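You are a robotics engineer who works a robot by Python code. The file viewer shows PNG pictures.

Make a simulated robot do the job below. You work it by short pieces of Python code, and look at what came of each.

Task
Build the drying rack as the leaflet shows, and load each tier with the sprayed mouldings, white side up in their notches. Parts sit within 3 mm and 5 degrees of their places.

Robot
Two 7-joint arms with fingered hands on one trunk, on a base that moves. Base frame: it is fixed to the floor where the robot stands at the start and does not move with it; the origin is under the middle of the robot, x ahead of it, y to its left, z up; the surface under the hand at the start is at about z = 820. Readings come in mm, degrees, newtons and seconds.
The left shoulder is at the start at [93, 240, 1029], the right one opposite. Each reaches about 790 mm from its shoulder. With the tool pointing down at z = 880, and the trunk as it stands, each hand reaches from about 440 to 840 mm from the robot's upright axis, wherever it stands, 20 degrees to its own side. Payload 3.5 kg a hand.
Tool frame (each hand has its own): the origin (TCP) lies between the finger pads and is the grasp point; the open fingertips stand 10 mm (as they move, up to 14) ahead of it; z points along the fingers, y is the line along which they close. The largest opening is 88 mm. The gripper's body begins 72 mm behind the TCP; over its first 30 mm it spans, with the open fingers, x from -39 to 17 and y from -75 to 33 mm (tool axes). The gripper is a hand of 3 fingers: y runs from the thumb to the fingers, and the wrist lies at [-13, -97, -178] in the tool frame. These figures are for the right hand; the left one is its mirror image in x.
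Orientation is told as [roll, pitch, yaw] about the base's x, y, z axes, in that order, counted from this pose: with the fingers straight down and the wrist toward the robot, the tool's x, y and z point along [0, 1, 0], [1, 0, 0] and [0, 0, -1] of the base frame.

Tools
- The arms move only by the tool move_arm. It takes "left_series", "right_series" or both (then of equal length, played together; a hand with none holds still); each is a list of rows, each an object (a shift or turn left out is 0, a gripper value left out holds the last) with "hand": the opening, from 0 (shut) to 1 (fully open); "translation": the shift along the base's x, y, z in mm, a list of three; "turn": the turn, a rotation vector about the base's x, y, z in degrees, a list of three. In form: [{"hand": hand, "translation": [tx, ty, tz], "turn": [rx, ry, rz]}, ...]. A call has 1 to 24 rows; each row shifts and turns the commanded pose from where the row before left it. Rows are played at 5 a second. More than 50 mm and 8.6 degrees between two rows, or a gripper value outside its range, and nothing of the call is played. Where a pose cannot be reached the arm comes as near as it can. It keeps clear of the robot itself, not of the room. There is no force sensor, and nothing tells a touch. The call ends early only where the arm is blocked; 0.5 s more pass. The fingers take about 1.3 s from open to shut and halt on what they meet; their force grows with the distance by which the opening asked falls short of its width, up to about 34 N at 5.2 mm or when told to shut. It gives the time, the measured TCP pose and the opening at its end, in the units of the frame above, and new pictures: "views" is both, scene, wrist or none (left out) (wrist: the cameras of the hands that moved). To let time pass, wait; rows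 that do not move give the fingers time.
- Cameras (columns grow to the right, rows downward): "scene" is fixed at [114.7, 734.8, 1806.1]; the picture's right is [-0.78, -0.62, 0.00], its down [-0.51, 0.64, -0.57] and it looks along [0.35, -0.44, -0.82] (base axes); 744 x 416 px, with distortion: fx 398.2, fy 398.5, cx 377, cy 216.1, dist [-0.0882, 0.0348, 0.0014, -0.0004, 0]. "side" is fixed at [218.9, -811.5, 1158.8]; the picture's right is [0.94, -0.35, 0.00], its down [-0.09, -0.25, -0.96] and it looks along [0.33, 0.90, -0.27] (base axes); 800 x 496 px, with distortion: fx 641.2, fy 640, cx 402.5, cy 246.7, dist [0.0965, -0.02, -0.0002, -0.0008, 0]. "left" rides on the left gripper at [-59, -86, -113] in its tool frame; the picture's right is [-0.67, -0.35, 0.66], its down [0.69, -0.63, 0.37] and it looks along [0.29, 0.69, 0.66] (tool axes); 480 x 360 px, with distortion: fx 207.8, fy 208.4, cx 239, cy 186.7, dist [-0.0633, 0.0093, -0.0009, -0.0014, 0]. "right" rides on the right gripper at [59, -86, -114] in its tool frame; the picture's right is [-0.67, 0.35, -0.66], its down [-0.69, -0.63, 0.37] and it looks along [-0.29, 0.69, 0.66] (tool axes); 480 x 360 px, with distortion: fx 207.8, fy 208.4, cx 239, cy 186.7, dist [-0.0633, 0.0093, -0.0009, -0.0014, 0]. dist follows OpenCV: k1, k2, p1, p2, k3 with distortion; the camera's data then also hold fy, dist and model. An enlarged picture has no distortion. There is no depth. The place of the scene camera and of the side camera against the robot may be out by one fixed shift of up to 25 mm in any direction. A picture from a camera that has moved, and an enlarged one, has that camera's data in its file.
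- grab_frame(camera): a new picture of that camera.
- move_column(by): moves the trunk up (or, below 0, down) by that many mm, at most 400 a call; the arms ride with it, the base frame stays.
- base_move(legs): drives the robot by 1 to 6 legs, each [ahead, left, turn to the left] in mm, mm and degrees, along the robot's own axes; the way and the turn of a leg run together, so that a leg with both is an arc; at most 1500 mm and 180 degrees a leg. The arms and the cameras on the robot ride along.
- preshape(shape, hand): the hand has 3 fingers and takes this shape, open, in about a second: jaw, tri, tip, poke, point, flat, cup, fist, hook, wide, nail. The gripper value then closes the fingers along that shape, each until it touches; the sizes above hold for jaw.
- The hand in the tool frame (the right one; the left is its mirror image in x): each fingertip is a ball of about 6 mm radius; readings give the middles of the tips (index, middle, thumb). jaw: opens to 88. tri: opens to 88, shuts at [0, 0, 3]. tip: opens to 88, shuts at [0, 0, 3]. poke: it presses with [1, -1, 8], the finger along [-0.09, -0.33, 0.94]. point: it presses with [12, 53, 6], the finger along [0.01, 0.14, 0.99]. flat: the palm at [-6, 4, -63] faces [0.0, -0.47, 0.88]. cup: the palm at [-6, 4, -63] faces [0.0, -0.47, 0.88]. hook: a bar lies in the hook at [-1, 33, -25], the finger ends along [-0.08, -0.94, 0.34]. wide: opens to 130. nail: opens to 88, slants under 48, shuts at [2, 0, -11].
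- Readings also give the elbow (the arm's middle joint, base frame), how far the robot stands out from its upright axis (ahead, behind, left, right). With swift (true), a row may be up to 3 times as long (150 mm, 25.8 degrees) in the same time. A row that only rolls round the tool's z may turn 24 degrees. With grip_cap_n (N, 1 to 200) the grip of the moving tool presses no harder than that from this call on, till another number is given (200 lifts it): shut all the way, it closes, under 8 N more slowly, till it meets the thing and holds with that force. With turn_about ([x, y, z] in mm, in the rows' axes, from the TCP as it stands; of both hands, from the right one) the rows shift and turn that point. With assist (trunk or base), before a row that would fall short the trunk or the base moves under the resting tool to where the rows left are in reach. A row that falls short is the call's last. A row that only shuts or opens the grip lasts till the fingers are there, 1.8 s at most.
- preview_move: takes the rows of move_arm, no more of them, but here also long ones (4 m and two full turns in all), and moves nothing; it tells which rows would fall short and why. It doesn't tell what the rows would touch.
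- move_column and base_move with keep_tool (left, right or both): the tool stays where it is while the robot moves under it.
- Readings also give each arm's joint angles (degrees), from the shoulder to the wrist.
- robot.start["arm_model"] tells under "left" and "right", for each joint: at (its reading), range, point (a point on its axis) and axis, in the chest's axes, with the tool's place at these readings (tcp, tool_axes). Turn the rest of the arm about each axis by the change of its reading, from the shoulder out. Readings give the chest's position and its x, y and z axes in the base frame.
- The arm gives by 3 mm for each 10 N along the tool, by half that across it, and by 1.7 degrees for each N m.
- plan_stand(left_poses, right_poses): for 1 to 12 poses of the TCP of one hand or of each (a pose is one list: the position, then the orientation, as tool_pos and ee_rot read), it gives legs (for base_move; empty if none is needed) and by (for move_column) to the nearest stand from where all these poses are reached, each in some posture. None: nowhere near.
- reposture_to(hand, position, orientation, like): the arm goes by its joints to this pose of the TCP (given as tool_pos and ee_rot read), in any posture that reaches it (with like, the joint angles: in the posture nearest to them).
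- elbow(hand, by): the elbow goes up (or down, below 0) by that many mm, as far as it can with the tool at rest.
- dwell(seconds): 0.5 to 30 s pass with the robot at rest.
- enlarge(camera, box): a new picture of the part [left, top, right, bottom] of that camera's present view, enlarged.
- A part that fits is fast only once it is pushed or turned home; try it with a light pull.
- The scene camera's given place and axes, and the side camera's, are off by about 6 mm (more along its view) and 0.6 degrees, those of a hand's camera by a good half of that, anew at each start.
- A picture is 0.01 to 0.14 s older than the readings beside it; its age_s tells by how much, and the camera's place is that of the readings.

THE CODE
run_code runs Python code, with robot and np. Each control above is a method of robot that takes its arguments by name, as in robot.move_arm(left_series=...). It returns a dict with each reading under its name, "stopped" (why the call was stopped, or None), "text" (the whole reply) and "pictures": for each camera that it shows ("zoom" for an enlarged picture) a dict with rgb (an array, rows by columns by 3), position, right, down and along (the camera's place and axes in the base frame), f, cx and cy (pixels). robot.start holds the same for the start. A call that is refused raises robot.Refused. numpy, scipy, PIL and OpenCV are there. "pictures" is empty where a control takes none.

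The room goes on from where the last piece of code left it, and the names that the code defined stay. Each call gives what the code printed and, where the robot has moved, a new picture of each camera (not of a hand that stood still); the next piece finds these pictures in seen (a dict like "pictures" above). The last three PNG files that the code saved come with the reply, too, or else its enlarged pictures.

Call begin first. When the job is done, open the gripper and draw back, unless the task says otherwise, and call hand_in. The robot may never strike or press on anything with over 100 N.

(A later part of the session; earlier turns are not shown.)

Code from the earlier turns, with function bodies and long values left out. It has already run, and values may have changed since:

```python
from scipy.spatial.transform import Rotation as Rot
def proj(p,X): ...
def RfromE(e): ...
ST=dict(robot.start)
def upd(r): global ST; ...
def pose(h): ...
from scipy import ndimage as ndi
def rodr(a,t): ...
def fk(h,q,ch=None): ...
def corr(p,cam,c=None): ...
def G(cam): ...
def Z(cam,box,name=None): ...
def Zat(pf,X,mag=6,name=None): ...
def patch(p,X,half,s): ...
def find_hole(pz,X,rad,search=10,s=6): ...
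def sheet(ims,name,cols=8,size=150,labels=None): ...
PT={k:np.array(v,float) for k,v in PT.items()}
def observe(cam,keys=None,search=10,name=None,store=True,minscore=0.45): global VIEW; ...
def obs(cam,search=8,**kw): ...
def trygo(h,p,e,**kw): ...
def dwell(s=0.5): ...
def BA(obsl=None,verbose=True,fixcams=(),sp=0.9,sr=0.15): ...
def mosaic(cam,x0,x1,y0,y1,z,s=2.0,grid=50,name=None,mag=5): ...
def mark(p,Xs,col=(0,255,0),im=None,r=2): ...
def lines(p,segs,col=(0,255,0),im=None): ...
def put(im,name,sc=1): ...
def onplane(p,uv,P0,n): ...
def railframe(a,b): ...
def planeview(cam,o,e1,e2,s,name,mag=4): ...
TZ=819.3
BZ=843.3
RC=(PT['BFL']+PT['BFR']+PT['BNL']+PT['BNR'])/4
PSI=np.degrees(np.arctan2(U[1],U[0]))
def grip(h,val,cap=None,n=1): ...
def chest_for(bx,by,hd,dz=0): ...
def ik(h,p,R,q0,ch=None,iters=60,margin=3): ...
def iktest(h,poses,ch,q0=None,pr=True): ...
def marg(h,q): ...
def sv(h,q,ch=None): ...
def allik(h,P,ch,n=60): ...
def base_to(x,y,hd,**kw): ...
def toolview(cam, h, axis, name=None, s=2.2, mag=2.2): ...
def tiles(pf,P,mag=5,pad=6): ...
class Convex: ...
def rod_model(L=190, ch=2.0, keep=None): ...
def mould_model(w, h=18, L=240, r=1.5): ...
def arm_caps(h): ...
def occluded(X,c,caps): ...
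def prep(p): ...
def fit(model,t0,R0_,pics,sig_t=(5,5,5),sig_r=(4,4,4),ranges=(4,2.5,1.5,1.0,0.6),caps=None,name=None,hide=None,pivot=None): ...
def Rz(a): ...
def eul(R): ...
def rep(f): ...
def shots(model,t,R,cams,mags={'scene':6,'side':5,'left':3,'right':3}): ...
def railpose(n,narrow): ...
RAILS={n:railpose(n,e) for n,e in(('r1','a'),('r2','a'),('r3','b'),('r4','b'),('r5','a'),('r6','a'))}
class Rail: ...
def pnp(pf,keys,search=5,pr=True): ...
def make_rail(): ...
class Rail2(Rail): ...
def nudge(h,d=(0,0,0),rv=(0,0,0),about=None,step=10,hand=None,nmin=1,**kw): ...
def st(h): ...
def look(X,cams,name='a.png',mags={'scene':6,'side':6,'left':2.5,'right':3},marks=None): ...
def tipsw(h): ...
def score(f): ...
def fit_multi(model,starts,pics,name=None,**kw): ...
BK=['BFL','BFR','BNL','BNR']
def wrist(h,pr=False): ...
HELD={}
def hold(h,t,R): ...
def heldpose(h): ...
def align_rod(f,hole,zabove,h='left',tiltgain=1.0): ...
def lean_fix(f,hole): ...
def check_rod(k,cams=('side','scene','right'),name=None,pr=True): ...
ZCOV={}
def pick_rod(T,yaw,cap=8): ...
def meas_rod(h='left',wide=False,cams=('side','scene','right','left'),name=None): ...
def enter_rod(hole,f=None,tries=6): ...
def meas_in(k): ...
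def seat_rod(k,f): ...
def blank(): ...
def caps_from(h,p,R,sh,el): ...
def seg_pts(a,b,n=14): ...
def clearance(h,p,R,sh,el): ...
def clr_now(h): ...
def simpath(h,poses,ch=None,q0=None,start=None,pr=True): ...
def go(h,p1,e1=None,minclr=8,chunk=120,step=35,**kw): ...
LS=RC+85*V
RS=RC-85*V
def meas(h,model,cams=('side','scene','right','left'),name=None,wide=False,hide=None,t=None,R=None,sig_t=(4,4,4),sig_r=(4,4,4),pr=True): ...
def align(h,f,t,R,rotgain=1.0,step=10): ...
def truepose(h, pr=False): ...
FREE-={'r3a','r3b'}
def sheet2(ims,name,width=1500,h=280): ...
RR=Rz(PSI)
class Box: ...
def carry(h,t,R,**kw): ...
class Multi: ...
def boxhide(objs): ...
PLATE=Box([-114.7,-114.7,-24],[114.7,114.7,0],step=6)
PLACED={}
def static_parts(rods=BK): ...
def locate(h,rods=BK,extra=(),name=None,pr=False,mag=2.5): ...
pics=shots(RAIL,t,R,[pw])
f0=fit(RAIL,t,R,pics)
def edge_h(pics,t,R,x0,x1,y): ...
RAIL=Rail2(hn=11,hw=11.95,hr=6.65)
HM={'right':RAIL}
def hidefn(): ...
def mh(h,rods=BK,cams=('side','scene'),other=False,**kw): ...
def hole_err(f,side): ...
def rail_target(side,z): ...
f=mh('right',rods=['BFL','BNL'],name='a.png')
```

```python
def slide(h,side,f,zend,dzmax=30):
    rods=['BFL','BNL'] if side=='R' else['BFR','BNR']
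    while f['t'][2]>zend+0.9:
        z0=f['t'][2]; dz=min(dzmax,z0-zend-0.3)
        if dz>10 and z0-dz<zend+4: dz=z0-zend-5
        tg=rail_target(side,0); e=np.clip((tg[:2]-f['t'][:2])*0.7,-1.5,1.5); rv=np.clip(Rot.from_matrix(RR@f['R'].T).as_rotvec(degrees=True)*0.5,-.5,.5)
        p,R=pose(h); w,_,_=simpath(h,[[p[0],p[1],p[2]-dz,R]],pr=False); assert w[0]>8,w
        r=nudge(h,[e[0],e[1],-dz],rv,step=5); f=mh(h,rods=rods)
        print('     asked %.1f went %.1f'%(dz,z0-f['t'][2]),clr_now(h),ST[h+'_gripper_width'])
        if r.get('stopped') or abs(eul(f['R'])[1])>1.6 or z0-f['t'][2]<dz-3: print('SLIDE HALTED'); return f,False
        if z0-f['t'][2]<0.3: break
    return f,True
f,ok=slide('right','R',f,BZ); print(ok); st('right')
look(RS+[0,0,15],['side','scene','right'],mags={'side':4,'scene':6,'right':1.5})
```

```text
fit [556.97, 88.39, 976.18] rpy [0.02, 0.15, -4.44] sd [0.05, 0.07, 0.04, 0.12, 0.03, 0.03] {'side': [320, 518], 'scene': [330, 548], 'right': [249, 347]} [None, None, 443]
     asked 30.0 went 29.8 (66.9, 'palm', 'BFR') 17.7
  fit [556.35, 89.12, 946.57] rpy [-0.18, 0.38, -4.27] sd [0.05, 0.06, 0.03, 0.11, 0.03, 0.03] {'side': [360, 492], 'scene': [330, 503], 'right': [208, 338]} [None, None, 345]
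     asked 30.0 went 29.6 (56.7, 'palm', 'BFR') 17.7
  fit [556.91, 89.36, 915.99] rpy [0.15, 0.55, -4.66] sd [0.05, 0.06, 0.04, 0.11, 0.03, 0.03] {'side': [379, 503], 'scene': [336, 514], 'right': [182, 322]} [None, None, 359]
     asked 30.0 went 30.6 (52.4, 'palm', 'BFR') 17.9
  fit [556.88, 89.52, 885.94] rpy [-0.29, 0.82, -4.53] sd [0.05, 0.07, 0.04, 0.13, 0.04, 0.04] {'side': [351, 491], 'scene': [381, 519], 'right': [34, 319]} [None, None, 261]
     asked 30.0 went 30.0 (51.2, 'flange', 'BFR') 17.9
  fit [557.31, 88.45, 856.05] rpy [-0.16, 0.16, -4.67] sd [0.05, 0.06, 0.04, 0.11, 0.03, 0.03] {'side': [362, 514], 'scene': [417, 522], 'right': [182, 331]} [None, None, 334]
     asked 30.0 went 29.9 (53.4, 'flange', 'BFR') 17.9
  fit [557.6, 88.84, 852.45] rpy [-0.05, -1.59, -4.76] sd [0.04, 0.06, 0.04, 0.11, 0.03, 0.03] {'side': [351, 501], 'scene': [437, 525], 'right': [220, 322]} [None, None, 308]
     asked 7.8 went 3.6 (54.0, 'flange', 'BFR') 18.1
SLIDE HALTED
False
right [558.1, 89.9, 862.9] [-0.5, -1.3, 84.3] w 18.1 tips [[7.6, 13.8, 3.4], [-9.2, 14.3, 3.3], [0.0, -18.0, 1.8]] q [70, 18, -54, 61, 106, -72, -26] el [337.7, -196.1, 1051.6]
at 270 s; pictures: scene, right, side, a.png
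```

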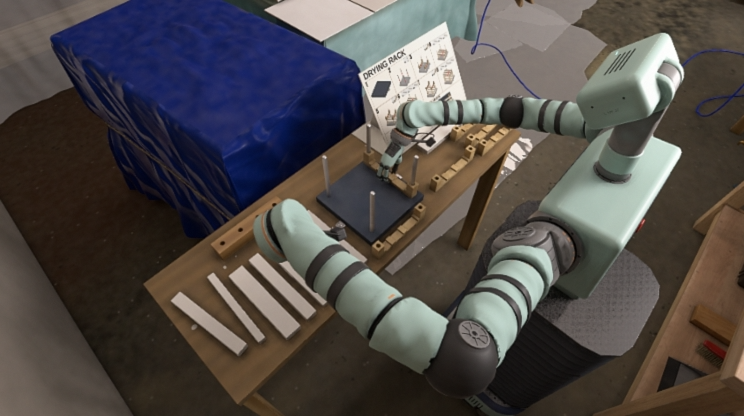

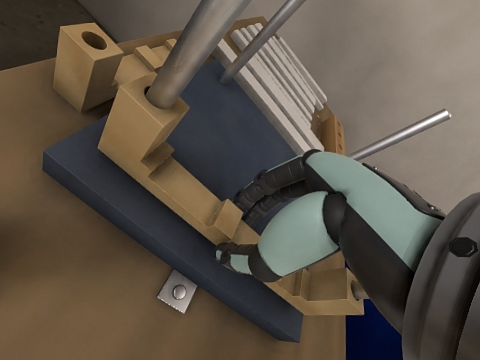

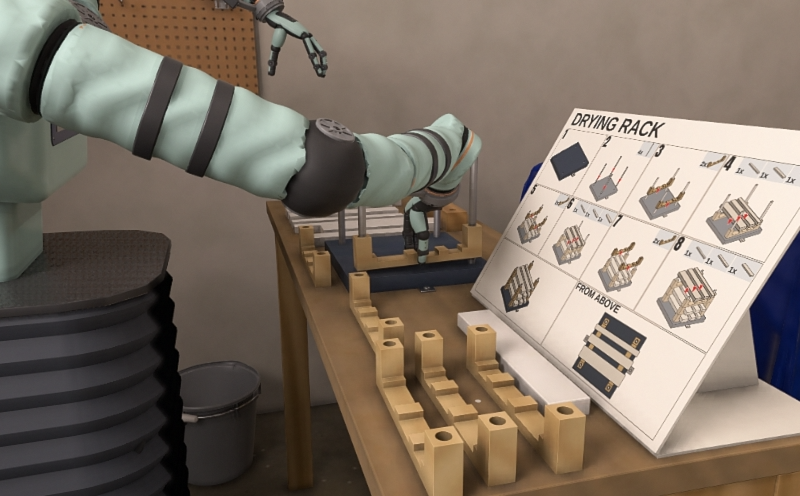

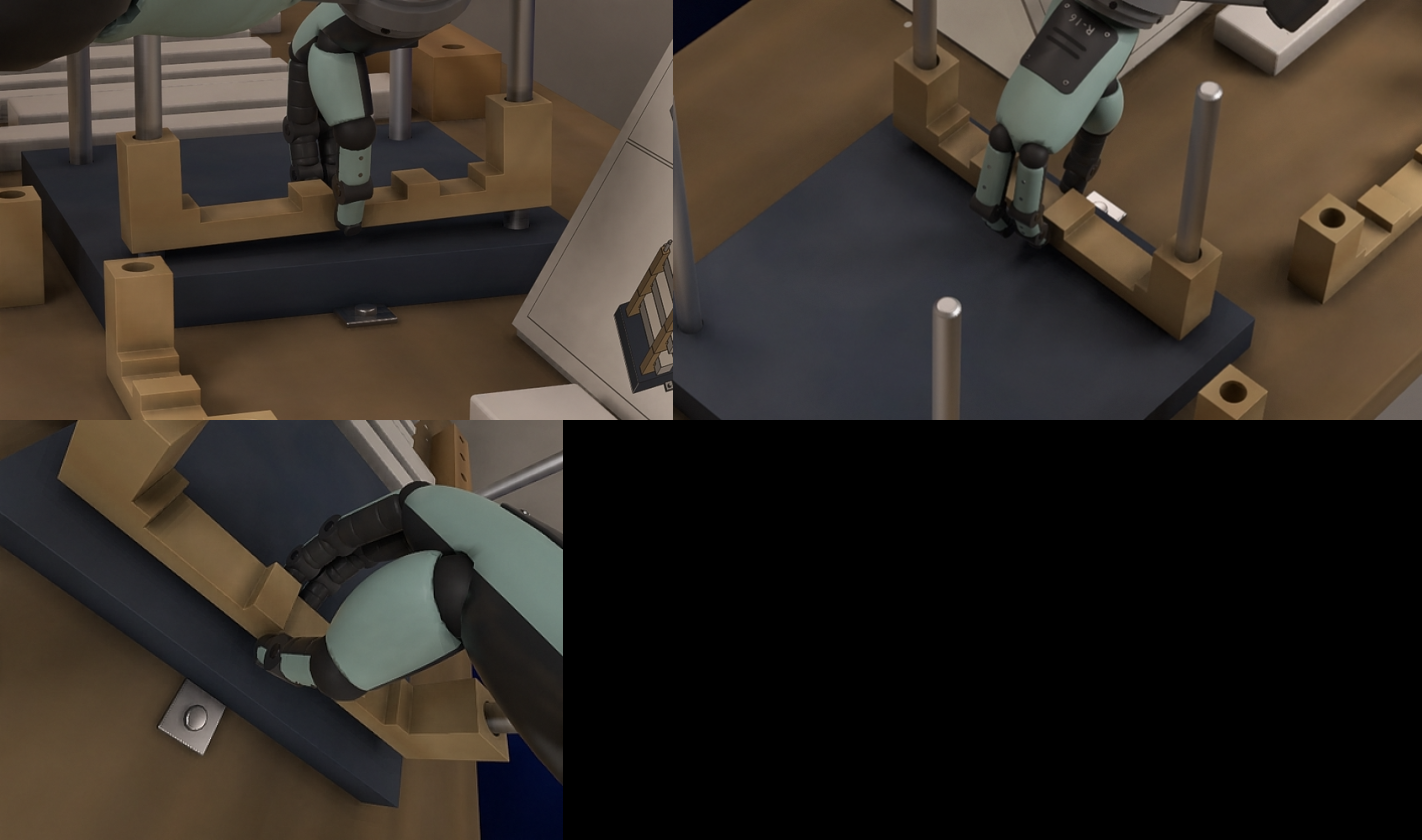

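```python
nudge('right',[0,0,5.5],step=3); f=mh('right',rods=['BFL','BNL']); st('right')
rv=Rot.from_matrix(RR@f['R'].T).as_rotvec(degrees=True); print(rv)
nudge('right',[0,0,0],rv*np.array([0.5,1,1])); f=mh('right',rods=['BFL','BNL']); st('right')
blank()
```

```text
fit [556.64, 89.16, 853.84] rpy [-0.07, -0.33, -4.77] sd [0.05, 0.07, 0.04, 0.13, 0.04, 0.04] {'side': [357, 497], 'scene': [399, 514], 'right': [53, 324]} [None, None, 381]
right [558.9, 90.0, 863.7] [-0.4, -1.2, 84.2] w 17.8 tips [[7.6, 13.8, 3.4], [-7.7, 14.1, 3.8], [0.0, -18.0, 1.8]] q [70, 18, -54, 61, 106, -72, -25] el [339.8, -198.1, 1054.2]
[0.1 0.3 0.3]
  fit [557.12, 89.2, 853.86] rpy [-0.17, -0.31, -4.37] sd [0.05, 0.06, 0.04, 0.12, 0.04, 0.03] {'side': [371, 502], 'scene': [388, 520], 'right': [174, 335]} [None, None, 236]
right [558.5, 91.7, 864.1] [-0.2, -1.1, 84.7] w 17.8 tips [[7.6, 13.8, 3.4], [-7.7, 14.1, 3.8], [0.0, -18.0, 1.8]] q [70, 18, -54, 60, 106, -73, -26] el [338.9, -197.0, 1054.1]
at 277 s; pictures: scene, side, a.png
```

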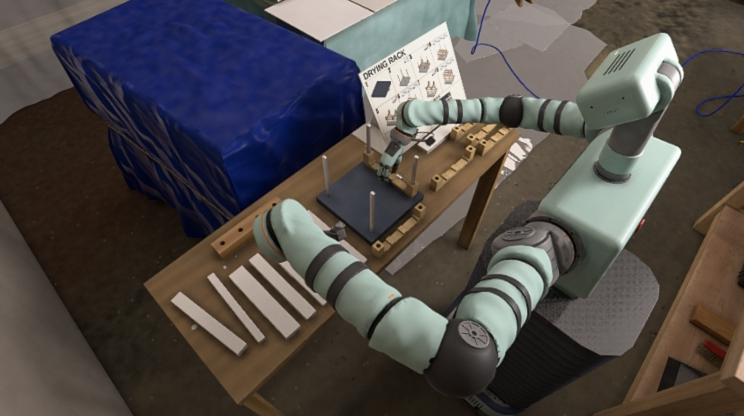

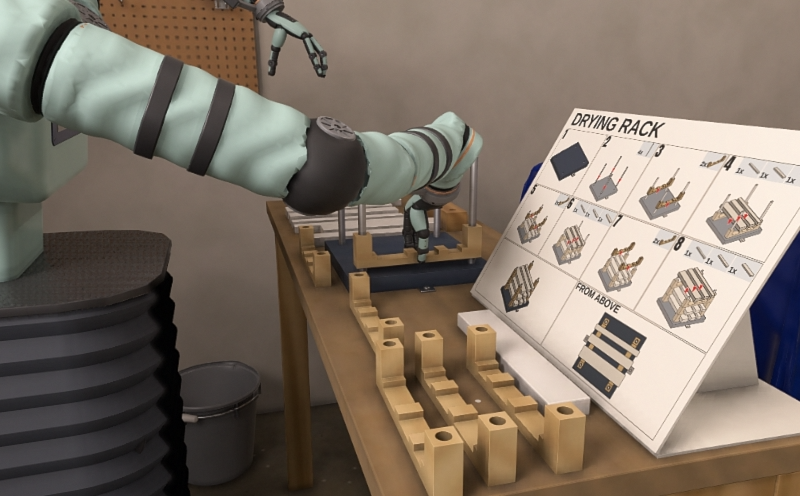

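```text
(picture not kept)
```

```python
def creep(h,side,f,zend,n=8,dzs=3):
    rods=['BFL','BNL'] if side=='R' else['BFR','BNR']
    for i in range(n):
        z0=f['t'][2]
        if z0<zend+0.9: return f,True
        dz=min(dzs,z0-zend); rv=np.clip(Rot.from_matrix(RR@f['R'].T).as_rotvec(degrees=True)*0.6,-.5,.5); e=np.clip((rail_target(side,0)[:2]-f['t'][:2])*0.6,-1,1)
        nudge(h,[e[0],e[1],-dz],rv,step=2); f=mh(h,rods=rods); print('     asked %.1f went %.1f'%(dz,z0-f['t'][2]),ST[h+'_tool_pos'])
        if abs(eul(f['R'])[1])>1.2: return f,False
    return f,f['t'][2]<zend+0.9
f,ok=creep('right','R',f,BZ); print(ok)
look(RS+[0,0,15],['side','scene'],mags={'side':4,'scene':6,'right':1.5})
```

```text
fit [556.88, 89.2, 850.86] rpy [0.08, 0.66, -4.4] sd [0.05, 0.05, 0.04, 0.11, 0.03, 0.03] {'side': [364, 510], 'scene': [423, 521], 'right': [159, 338]} [None, None, 280]
     asked 3.0 went 3.0 [558.6, 91.9, 861.6]
  fit [556.84, 88.86, 848.14] rpy [0.37, 0.02, -4.28] sd [0.05, 0.07, 0.04, 0.13, 0.03, 0.04] {'side': [330, 510], 'scene': [201, 289], 'right': [225, 332]} [None, None, 344]
     asked 3.0 went 2.7 [558.9, 91.2, 859.0]
  fit [557.24, 88.82, 845.15] rpy [0.37, 0.02, -4.36] sd [0.05, 0.07, 0.04, 0.13, 0.04, 0.03] {'side': [325, 506], 'scene': [200, 289], 'right': [195, 326]} [None, None, 296]
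     asked 3.0 went 3.0 [558.4, 89.6, 856.0]
  fit [557.7, 89.07, 843.52] rpy [0.06, -0.1, -4.8] sd [0.05, 0.07, 0.04, 0.13, 0.04, 0.04] {'side': [314, 502], 'scene': [230, 292], 'right': [196, 330]} [None, None, 371]
     asked 1.8 went 1.6 [559.2, 90.0, 853.7]
True
at 290 s; pictures: scene, right, side, a.png
```

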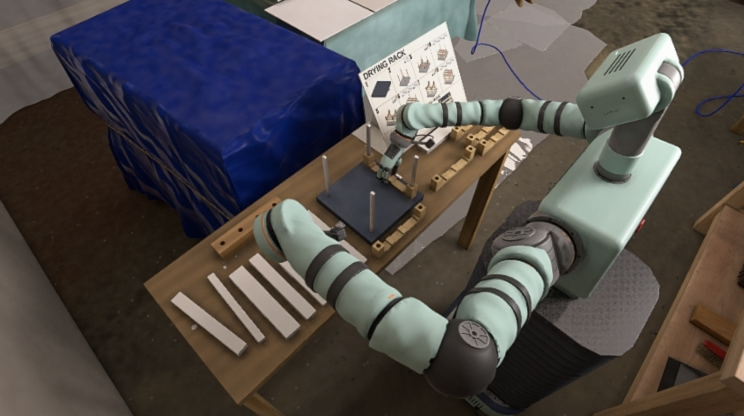

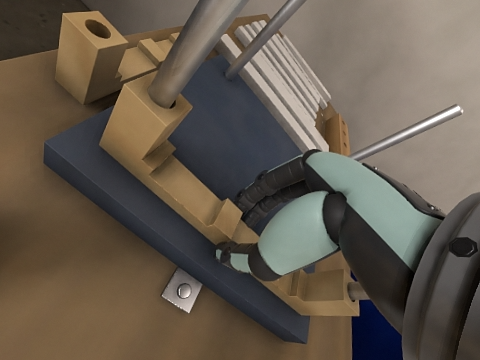

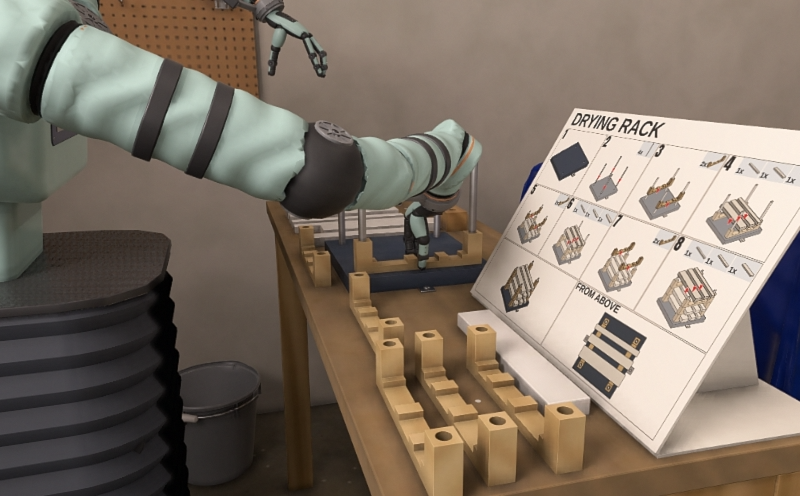

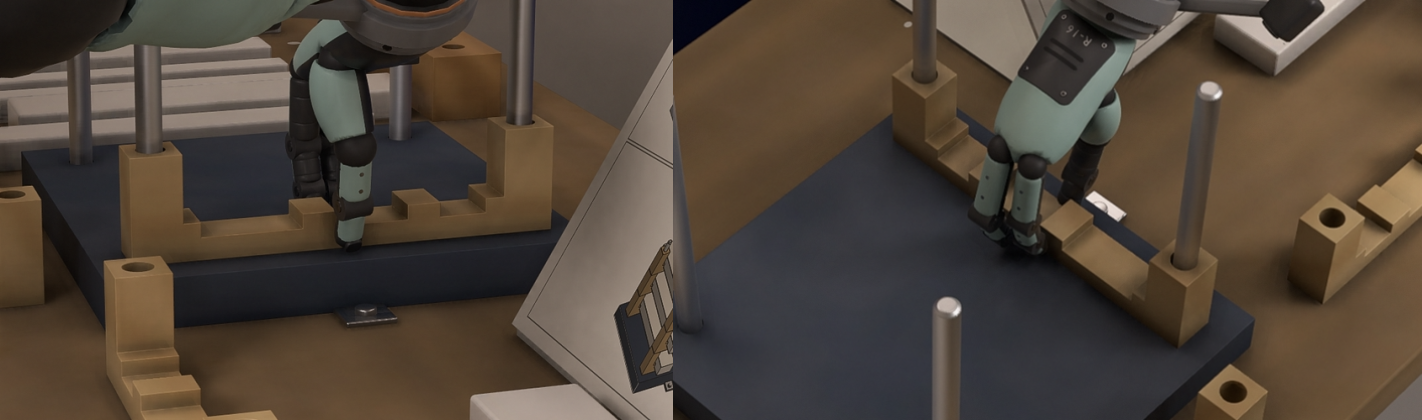

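```python
def release(h,w,up,step=12):
    grip(h,w/88); HM.pop(h,None); p,R=pose(h); nudge(h,[0,0,20],step=6); go(h,[p[0],p[1],up],step=25)
def settle(name,model,t,R,cams=('side','scene'),png=None):
    PLACED.pop(name,None)
    f=meas(None,model,cams=cams,t=np.array(t,float),R=R,hide=hidefn(),name=png,sig_t=(3,3,2),sig_r=(2,2,2)); PLACED[name]=(model,f['t'],f['R'])
    e=(f['t']-t)@RR; print(name,'error (fwd,left,up)',e.round(2).tolist(),'deg',np.round(Rot.from_matrix(f['R']@R.T).as_rotvec(degrees=True),2).tolist()); return f
release('right',38,1070)
go('right',[450,-170,1170],[0,0,15])
settle('R1',RAIL,rail_target('R',BZ),RR); ZCOV['BFR']=ZCOV['BNR']=BZ+50
for k in('BFR','BNR'): check_rod(k,cams=('side','scene'))
upd(robot.preshape(shape='tri',hand='left'))
go('left',[500,330,1130],[0,0,-10],hand=40/88)
base_to(20,-70,-4.5); blank()
```

```text
right at [557.7, 88.6, 1072.1] [-0.4, -0.8, 84.5] clr (108.1, 'fing', 'BFR') el [367, -210, 1171] q [90, 26, -51, 68, 124, -89, -6]
right at [448.6, -170.8, 1170.1] [0.0, -0.4, 15.2] clr (264.1, 'fing', 'leaflet') el [190, -430, 1273] q [94, 86, -55, 122, 118, -90, 70]
  fit [557.7, 89.55, 843.28] rpy [0.07, 0.03, -4.48] sd [0.06, 0.07, 0.05, 0.13, 0.04, 0.05] {'side': [327, 528], 'scene': [300, 348]} [None, None]
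R1 error (fwd,left,up) [0.54, 0.69, -0.02] deg [0.08, 0.03, -0.02]
BFR top-hole [-0.0, 0.19, 170.27] foot [0.11, 0.35] {'side': [127, 135], 'scene': [76, 106]}
BNR top-hole [0.0, 0.29, 170.51] foot [-0.09, -0.08] {'side': [128, 131], 'scene': [91, 110]}
left at [500.6, 328.9, 1129.0] [-0.3, 0.1, -10.3] clr (147.1, 'fing', 'BNL') el [230, 572, 1226] q [64, 91, -31, 122, 111, -94, 73]
base [16.6, -71.2, -4.7] L [501.0, 187.4, 1129.8] R [451.1, -312.8, 1171.4]
at 310 s; pictures: scene, right, left, side, a.png
```

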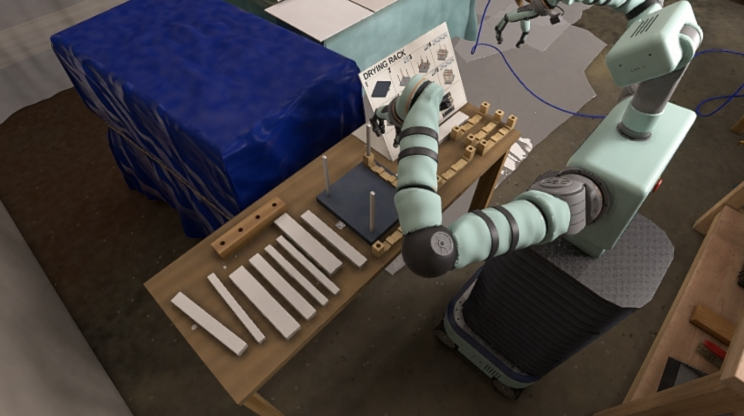

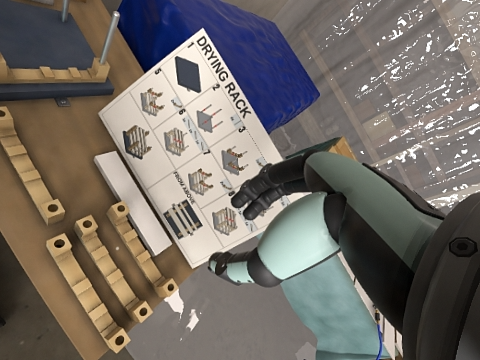

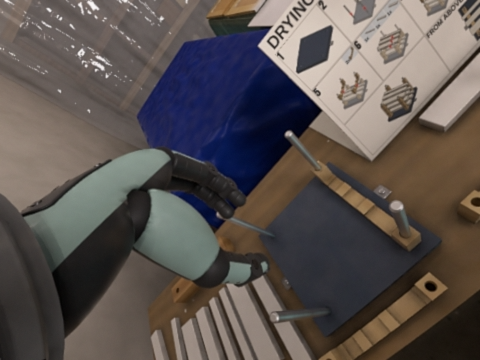

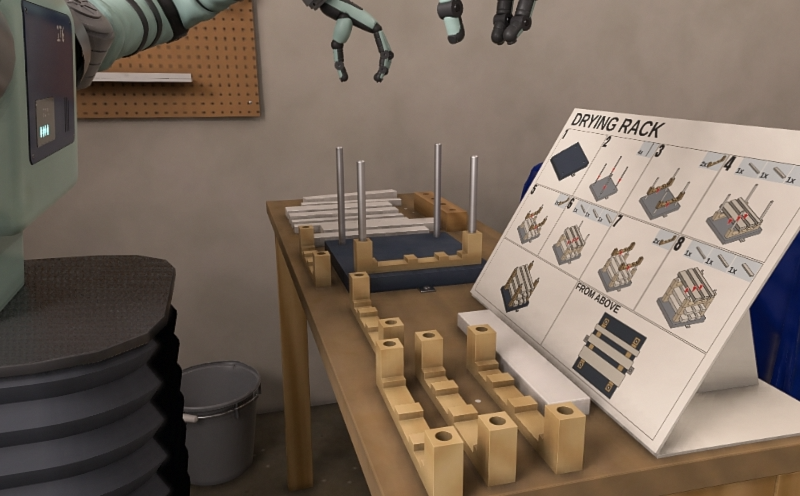

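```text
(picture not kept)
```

```python
def pick_rail(h,n,cap=12,open_=40,off=2.0,png='a.png',cams=('side','scene')):
    t,R=RAILS[n]; yaw=(eul(R)[2]+180)%180-90; Rt=RfromE([0,0,yaw]); tg=t+Rt[:,1]*off; tg[2]=TZ+10.5
    go(h,[tg[0],tg[1],pose(h)[0][2] if pose(h)[0][2]<1080 else 1080],Rt,hand=open_/88); go(h,[tg[0],tg[1],TZ+42],Rt)
    p,Ra=truepose(h); rv=Rot.from_matrix(Rt@Ra.T).as_rotvec(degrees=True)
    nudge(h,[tg[0]-p[0],tg[1]-p[1],-10],rv*0.7); nudge(h,[0,0,tg[2]-p[2]+10],step=6); st(h)
    grip(h,0,cap=cap); dwell(0.5); st(h); assert 15<ST[h+'_gripper_width']<26
    hold(h,t,R); HM[h]=RAIL; FREE.difference_update({n+'a',n+'b'})
    nudge(h,[0,0,60],step=8); f=meas(h,RAIL,cams=cams,wide=True,name=png); print('in hand',HELD[h][0].round(1)); return f
f=pick_rail('left','r2')
```

```text
left at [432.3, -78.3, 1080.3] [0.2, -0.1, -4.9] clr (179.4, 'fing', 'BNR') el [393, 224, 1248] q [102, 44, -68, 125, 110, -122, 142]
left at [433.7, -79.8, 858.6] [0.3, -0.1, -4.9] clr (72.3, 'upper', 'BNL') el [385, 219, 1082] q [72, 34, -83, 119, 67, -112, 138]
left [430.7, -79.3, 831.7] [-0.6, 0.0, -5.0] w 39.5 tips [[-7.0, 25.8, 3.4], [6.8, 25.3, 2.7], [0.1, -25.7, 2.1]] q [69, 33, -84, 117, 60, -108, 136] el [373.6, 223.7, 1061.7]
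left [430.7, -79.2, 831.6] [-0.6, 0.0, -5.0] w 19.8 tips [[-7.7, 13.0, 3.2], [7.9, 13.5, 2.6], [-0.1, -17.9, 1.0]] q [69, 33, -84, 117, 60, -108, 136] el [373.6, 223.7, 1061.7]
  fit [430.77, -73.42, 878.52] rpy [-0.16, -0.14, 85.01] sd [0.46, 1.56, 0.52, 0.06, 0.18, 0.06] {'side': [329, 353]} [None, None]
in hand [ 4.1 -1.8 13.8]
at 322 s; pictures: scene, left, side, a.png
```

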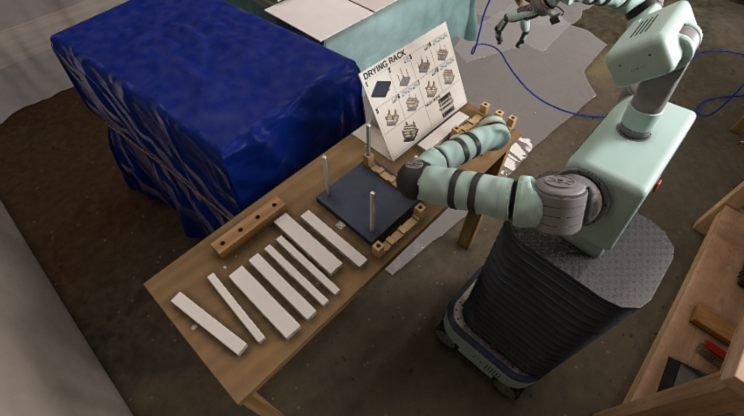

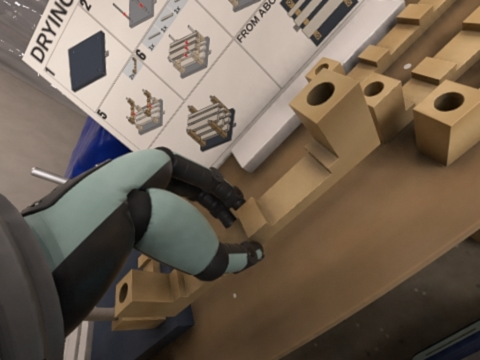

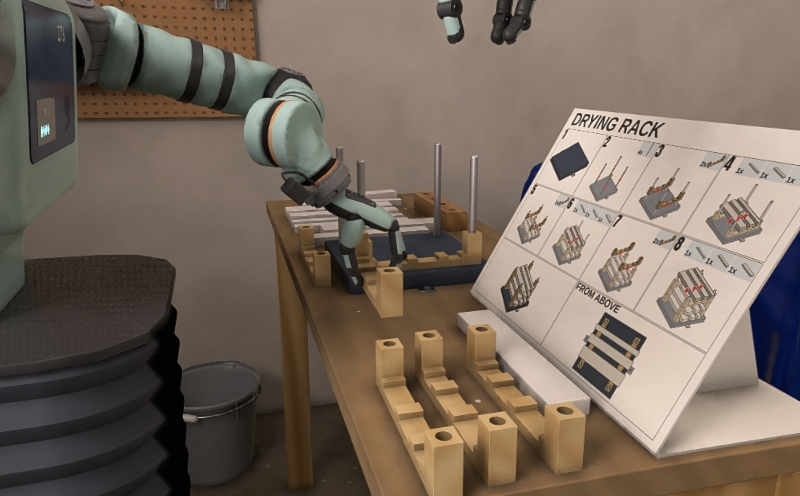

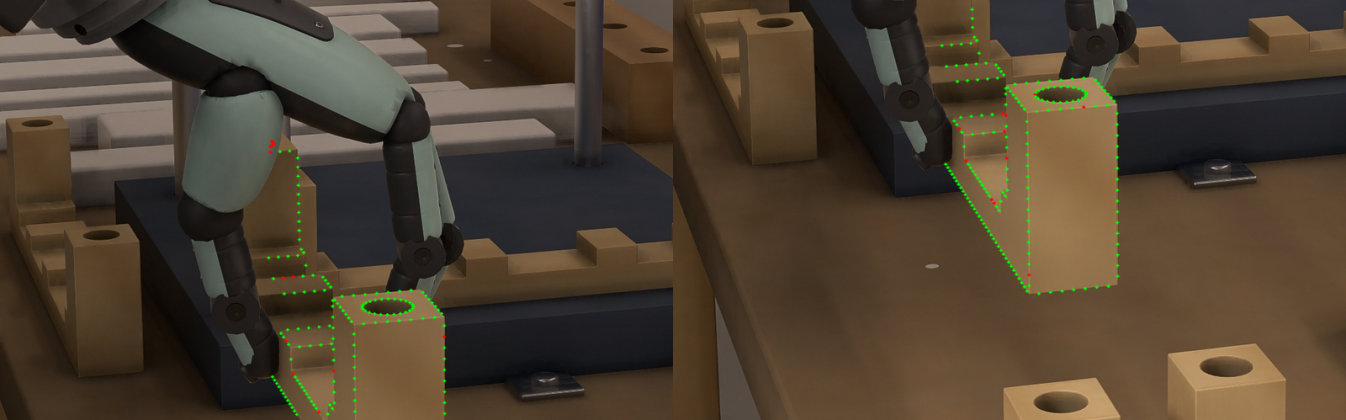

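```python
pw=G('left'); t,R=heldpose('left'); t=t+[0,-4,0]
f=meas('left',RAIL,cams=(pw,),t=t,R=R); print(HELD['left'][0].round(1)); st('left')
print('tips in rail frame',((tipsw('left')-f['t'])@f['R']).round(1))
look(pose('left')[0]-[0,0,4],['side','left'],mags={'side':8,'left':5})
```

```text
fit [428.98, -78.82, 879.28] rpy [-0.36, -0.24, 84.96] sd [0.09, 0.06, 0.1, 0.09, 0.17, 0.07] {'left': [347, 380]} [None]
[-1.5 -3.1 13.1]
left [432.2, -77.5, 892.4] [-0.6, 0.0, -5.0] w 19.1 tips [[-7.7, 13.0, 3.2], [7.9, 13.5, 2.6], [0.2, -17.3, 2.7]] q [75, 36, -79, 122, 72, -115, 140] el [386.9, 226.1, 1098.2]
tips in rail frame [[ -6.1 -16.2   9.9]
 [  9.5 -16.7  10.3]
 [  1.8  14.1  10.5]]
at 322 s; pictures: a.png
```

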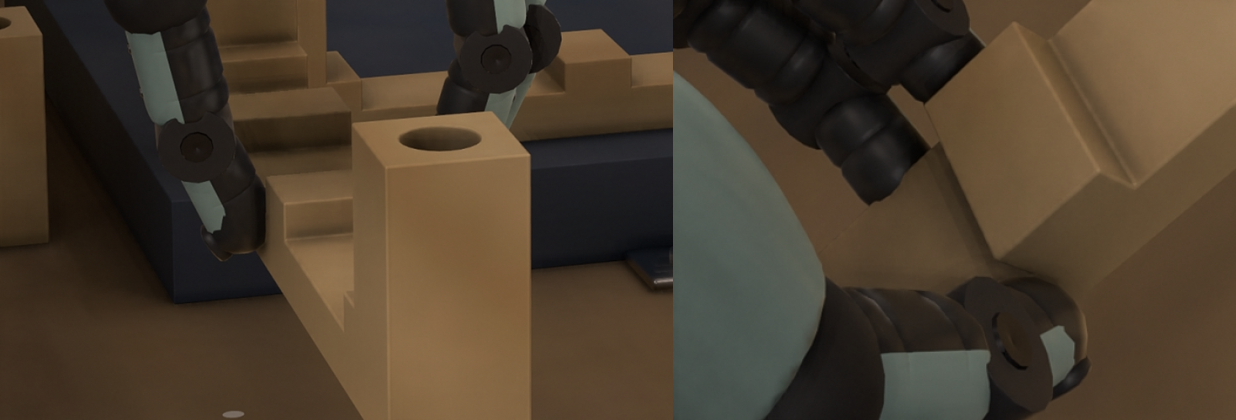

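```python
nudge('left',[0,0,-50],step=10); nudge('left',[0,0,-10],step=3); grip('left',36/88); nudge('left',[0,0,-2.8]); st('left')
grip('left',0,cap=12); dwell(0.5); hold('left',np.array([429.5,-78.7,TZ]),RAILS['r2'][1]); nudge('left',[0,0,60],step=8); st('left')
def inhand(h):
    f=meas(h,HM[h],cams=(G(h),),wide=True); print('  in hand',HELD[h][0].round(1),'tips in part frame',((tipsw(h)-f['t'])@f['R']).round(1).tolist()); return f
f=inhand('left'); blank()
```

```text
left [432.7, -79.1, 830.0] [-0.6, 0.0, -5.0] w 35.5 tips [[-8.4, 24.5, 3.1], [7.0, 24.1, 2.7], [-0.7, -25.8, 2.0]] q [68, 33, -84, 116, 60, -108, 136] el [372.0, 227.1, 1059.0]
left [431.9, -79.5, 890.1] [-0.6, 0.0, -5.0] w 18.3 tips [[-8.2, 14.3, 2.2], [7.6, 15.4, 2.6], [-0.2, -17.4, 1.0]] q [74, 36, -79, 122, 72, -115, 140] el [386.7, 225.2, 1093.1]
  fit [429.79, -79.82, 878.94] rpy [-0.07, 0.48, 83.28] sd [0.1, 0.06, 0.1, 0.09, 0.18, 0.07] {'left': [318, 352]} [None]
  in hand [-0.4 -2.1 11.2] tips in part frame [[-7.3, -16.6, 9.0], [8.5, -17.2, 8.5], [-0.3, 15.3, 10.2]]
at 330 s; pictures: scene, side, a.png
```

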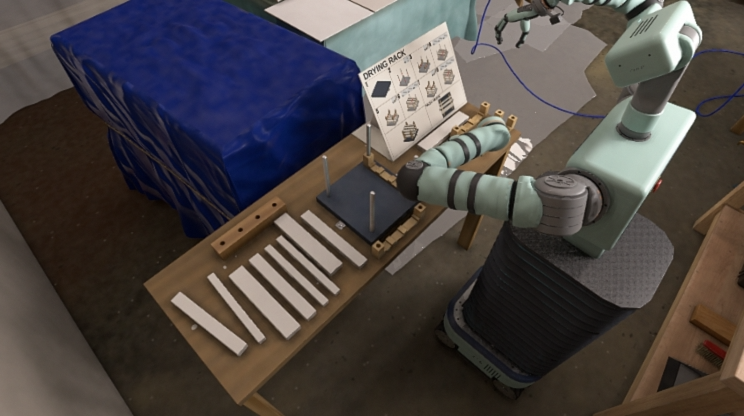

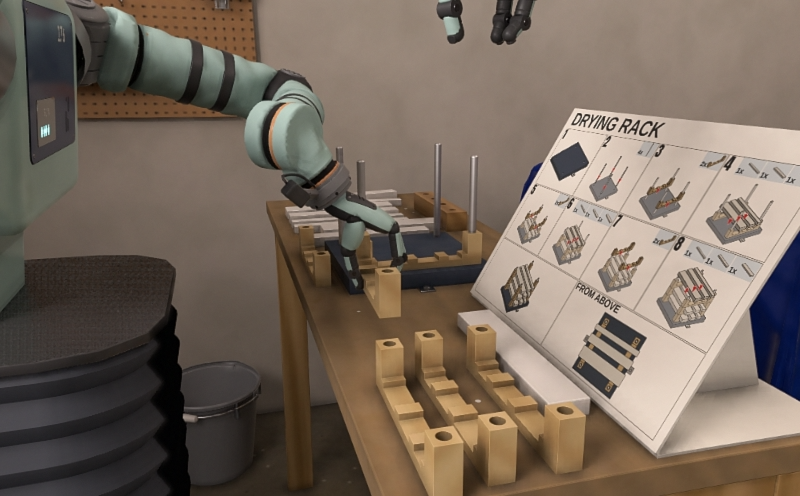

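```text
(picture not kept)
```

```python
p,_=pose('left'); go('left',[p[0],p[1],1055],step=25)
go('left',[520,110,1060],[0,0,-55],step=22)
base_to(50,30,-4.5)
carry('left',rail_target('L',1030),RR,step=20); dwell(0.5)
inhand('left')
f=mh('left',name='a.png'); print(hole_err(f,'L'))
```

```text
left at [431.5, -78.3, 1054.5] [-0.6, 0.0, -5.0] clr (167.4, 'fing', 'BNR') el [398, 226, 1225] q [97, 43, -68, 126, 105, -122, 143]
left at [519.5, 109.2, 1059.6] [-0.3, -0.5, -55.2] clr (81.7, 'thumb', 'BNR') el [296, 392, 1129] q [54, 68, -25, 111, 115, -90, 25]
base [55.6, 29.9, -4.8] L [553.9, 211.2, 1059.1] R [484.2, -209.0, 1170.5]
left at [570.6, 254.9, 1042.1] [-0.1, 0.4, -93.0] clr (89.3, 'fing', 'BFL') el [348, 469, 1121] q [58, 63, -26, 88, 143, -112, -17]
  fit [570.41, 254.61, 1028.62] rpy [1.31, -0.86, -4.23] sd [0.06, 0.08, 0.1, 0.14, 0.09, 0.07] {'left': [399, 460]} [None]
  in hand [-0.2  0.3 13.4] tips in part frame [[-6.6, -14.2, 10.6], [7.4, -13.4, 11.0], [1.5, 17.5, 10.7]]
  fit [569.61, 254.83, 1030.75] rpy [1.37, -0.62, -4.28] sd [0.05, 0.08, 0.04, 0.14, 0.04, 0.04] {'side': [269, 364], 'scene': [222, 321], 'left': [232, 346]} [None, None, 657]
[[  -0.5   -3.1 1031.7]
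 [  -0.9   -3.7 1029.8]]
at 342 s; pictures: scene, right, left, side, a.png
```

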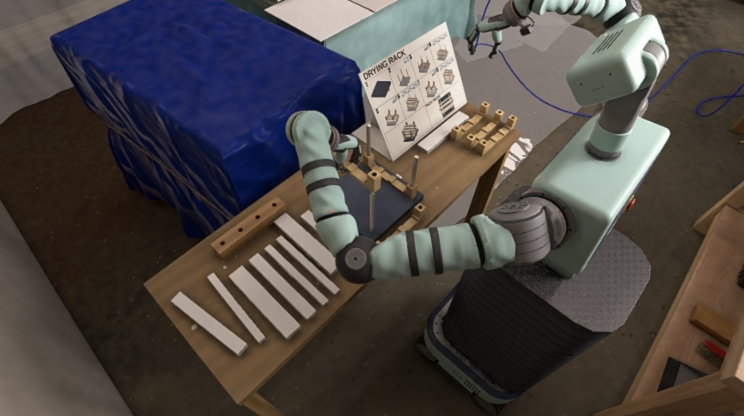

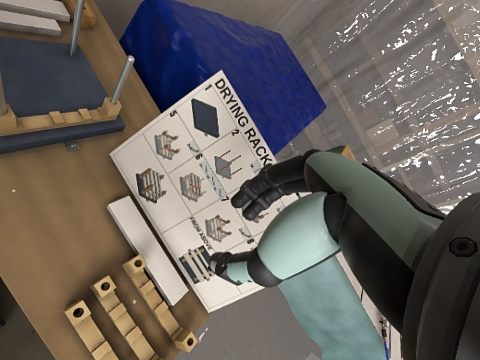

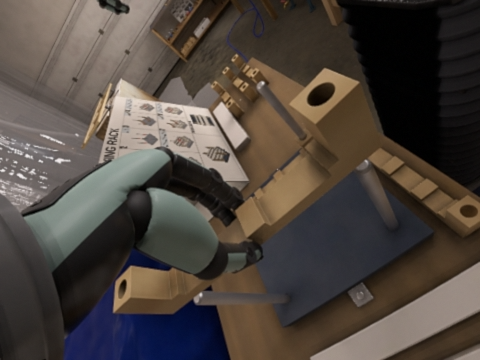

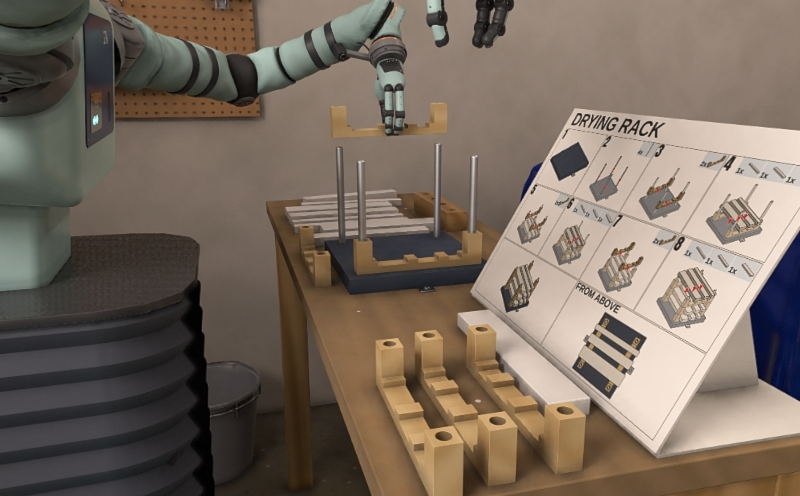

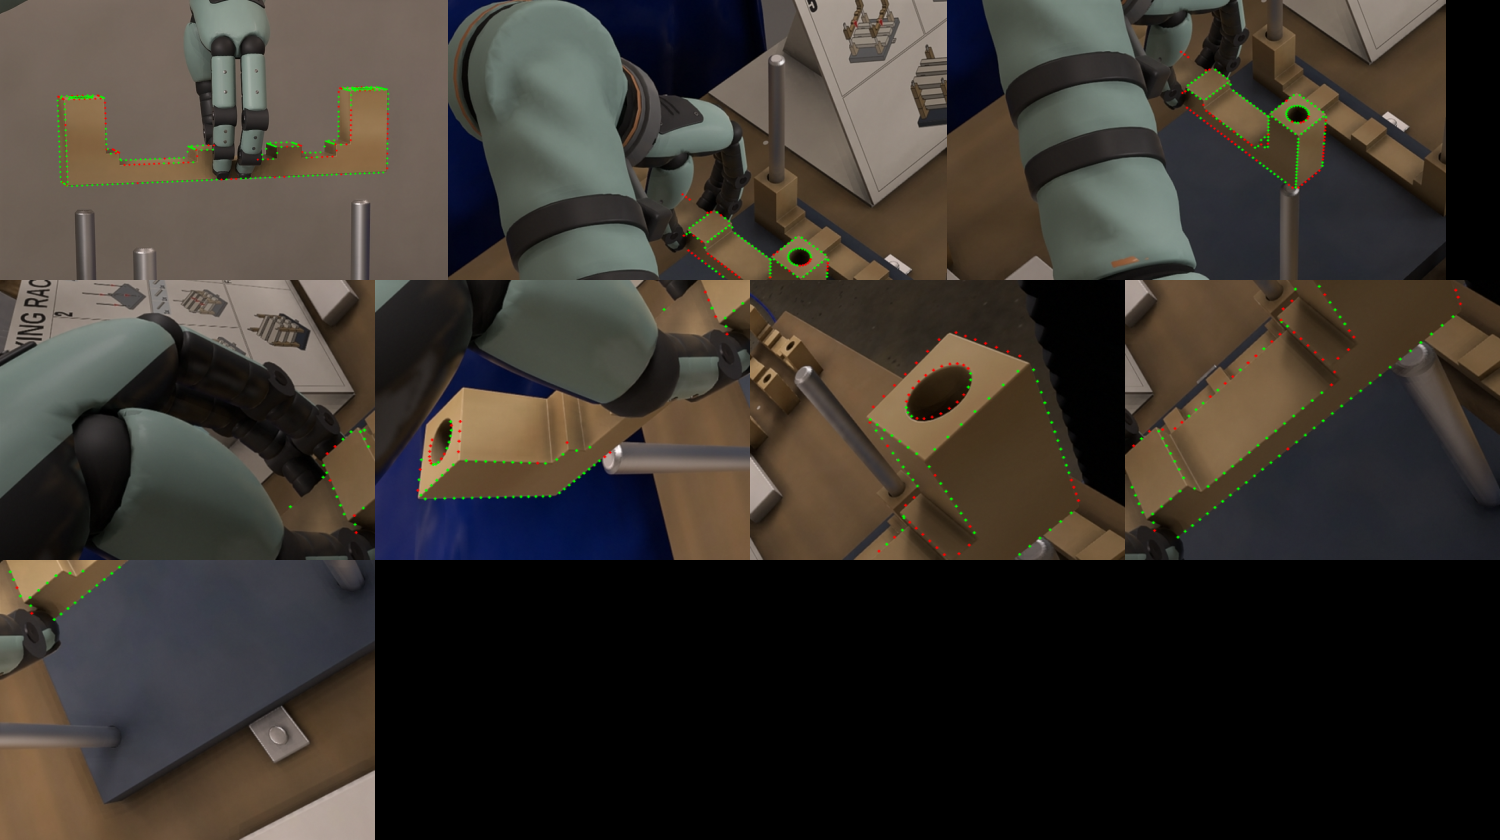

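```python
def thread(h,side,f):
    align(h,f,rail_target(side,1021),RR); f=mh(h)
    for i in range(4):
        align(h,f,rail_target(side,1016.8),RR,rotgain=0.8); f=mh(h); e=hole_err(f,side); print('   holes',e.round(1).tolist())
        if np.abs(e[:,:2]).max()<0.9 and abs(e[0,2]-e[1,2])<1.5 and abs(eul(f['R'])[0])<0.7: break
    else: raise RuntimeError('not aligned')
    z0=f['t'][2]; m=-e[:,:2].mean(0)*0.7; nudge(h,[m[0],m[1],-9],step=3); f=mh(h,rods=['BFL','BNL'] if side=='R' else['BFR','BNR'])
    print('   went',round(z0-f['t'][2],1),'pitch',eul(f['R'])[1].round(2))
    if z0-f['t'][2]<7.3 or abs(eul(f['R'])[1])>1.3: raise RuntimeError('not entered')
    return f
def lower(h,side,f,zend):
    rods=['BFL','BNL'] if side=='R' else['BFR','BNR']; jams=0
    for it in range(30):
        z0=f['t'][2]; left=z0-zend
        if left<0.9 and abs(eul(f['R'])[1])<0.5: return f
        dz=min(22,left-12) if left>18 else min(4,left); dz=max(dz,0.8)
        e=np.clip((rail_target(side,0)[:2]-f['t'][:2])*0.6,-1.2,1.2); rv=np.clip(Rot.from_matrix(RR@f['R'].T).as_rotvec(degrees=True)*0.5,-.5,.5)
        p,R=pose(h); w,_,_=simpath(h,[[p[0],p[1],p[2]-dz,R]],pr=False); assert w[0]>8,w
        r=nudge(h,[e[0],e[1],-dz],rv,step=5 if dz>5 else 2); f=mh(h,rods=rods,pr=False); went=z0-f['t'][2]
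        print('   z %.1f asked %.1f went %.1f'%(f['t'][2],dz,went),'off',(f['t']-rail_target(side,0))[:2].round(1).tolist(),'rpy',(eul(f['R'])-[0,0,PSI]).round(2).tolist(),clr_now(h),{k:v[0] for k,v in f['st'].items()})
        if r.get('stopped'): raise RuntimeError('stopped')
        if (abs(eul(f['R'])[1])>1.25 and went<dz-0.8) or went<dz-2.5:
            jams+=1; assert jams<4; print('   wedged, easing'); nudge(h,[0,0,min(dz-went,15)+1.5],step=3); f=mh(h,rods=rods)
            nudge(h,[0,0,0],np.clip(Rot.from_matrix(RR@f['R'].T).as_rotvec(degrees=True),-1,1)); f=mh(h,rods=rods)
    raise RuntimeError('not down')
f=thread('left','L',f)
f=lower('left','L',f,BZ); st('left')
look(LS+[0,0,15],['side','scene','left'],mags={'side':4,'scene':6,'left':1.5})
```

```text
fit [570.06, 258.93, 1021.06] rpy [-0.43, -0.16, -4.22] sd [0.05, 0.08, 0.04, 0.13, 0.03, 0.04] {'side': [255, 364], 'scene': [235, 313], 'left': [235, 356]} [None, None, 831]
  fit [570.23, 259.06, 1017.69] rpy [-0.25, 0.28, -4.62] sd [0.05, 0.08, 0.04, 0.13, 0.03, 0.04] {'side': [269, 365], 'scene': [240, 315], 'left': [175, 360]} [None, None, 592]
   holes [[0.1, 0.6, 1017.3], [-0.2, 1.0, 1018.1]]
  fit [570.23, 257.85, 1015.91] rpy [0.24, -0.07, -4.3] sd [0.04, 0.06, 0.04, 0.11, 0.03, 0.04] {'side': [248, 364], 'scene': [224, 322], 'left': [409, 469]} [None, None, 895]
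   holes [[0.1, -0.2, 1016.0], [-0.3, -0.6, 1015.8]]
  fit [569.89, 259.04, 1007.43] rpy [0.39, -0.36, -4.41] sd [0.05, 0.08, 0.04, 0.14, 0.04, 0.04] {'side': [254, 364], 'scene': [189, 318], 'left': [216, 357]} [None, None, 482]
   went 8.5 pitch -0.36
   z 985.4 asked 22.0 went 22.0 off [-0.5, -0.0] rpy [-0.33, -0.4, 0.49] (69.2, 'fing', 'BFL') {'side': 249, 'scene': 221, 'left': 108}
   z 964.0 asked 22.0 went 21.4 off [-0.6, 0.7] rpy [0.42, -0.0, 0.27] (61.8, 'palm', 'BFL') {'side': 253, 'scene': 160, 'left': 263}
   z 941.5 asked 22.0 went 22.4 off [0.4, -0.5] rpy [0.11, -0.21, -0.16] (53.1, 'palm', 'BFL') {'side': 213, 'scene': 196, 'left': 307}
   z 920.1 asked 22.0 went 21.4 off [-0.1, -0.2] rpy [-0.16, 0.1, -0.4] (50.4, 'palm', 'BFL') {'side': 192, 'scene': 87, 'left': 339}
   z 899.0 asked 22.0 went 21.1 off [-0.0, -0.4] rpy [0.2, 0.03, -0.23] (51.7, 'flange', 'BFL') {'side': 186, 'scene': 192, 'left': 97}
   z 876.3 asked 22.0 went 22.7 off [0.4, 0.2] rpy [0.33, 0.49, -0.07] (48.9, 'flange', 'BFL') {'side': 183, 'scene': 115, 'left': 202}
   z 854.8 asked 21.0 went 21.6 off [0.5, -0.1] rpy [-0.44, 0.26, 0.01] (50.4, 'flange', 'BFL') {'side': 193, 'scene': 165, 'left': 339}
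   z 850.5 asked 4.0 went 4.2 off [0.3, -0.4] rpy [-0.18, 0.15, -0.2] (52.0, 'flange', 'BFL') {'side': 162, 'scene': 171, 'left': 371}
   z 847.5 asked 4.0 went 3.0 off [-0.1, -0.2] rpy [-0.14, 0.14, -0.16] (52.3, 'flange', 'BFL') {'side': 165, 'scene': 191, 'left': 254}
   z 843.4 asked 4.0 went 4.1 off [-0.4, -0.3] rpy [-0.15, 0.2, -0.16] (51.9, 'flange', 'BFL') {'side': 172, 'scene': 168, 'left': 228}
left [571.5, 256.8, 854.1] [-0.6, -1.1, -92.9] w 17.4 tips [[-8.3, 14.1, 3.8], [7.1, 13.9, 2.7], [-0.5, -16.9, 2.7]] q [40, 49, -23, 80, 122, -101, -38] el [315.5, 446.8, 1013.8]
at 358 s; pictures: scene, left, side, a.png
```

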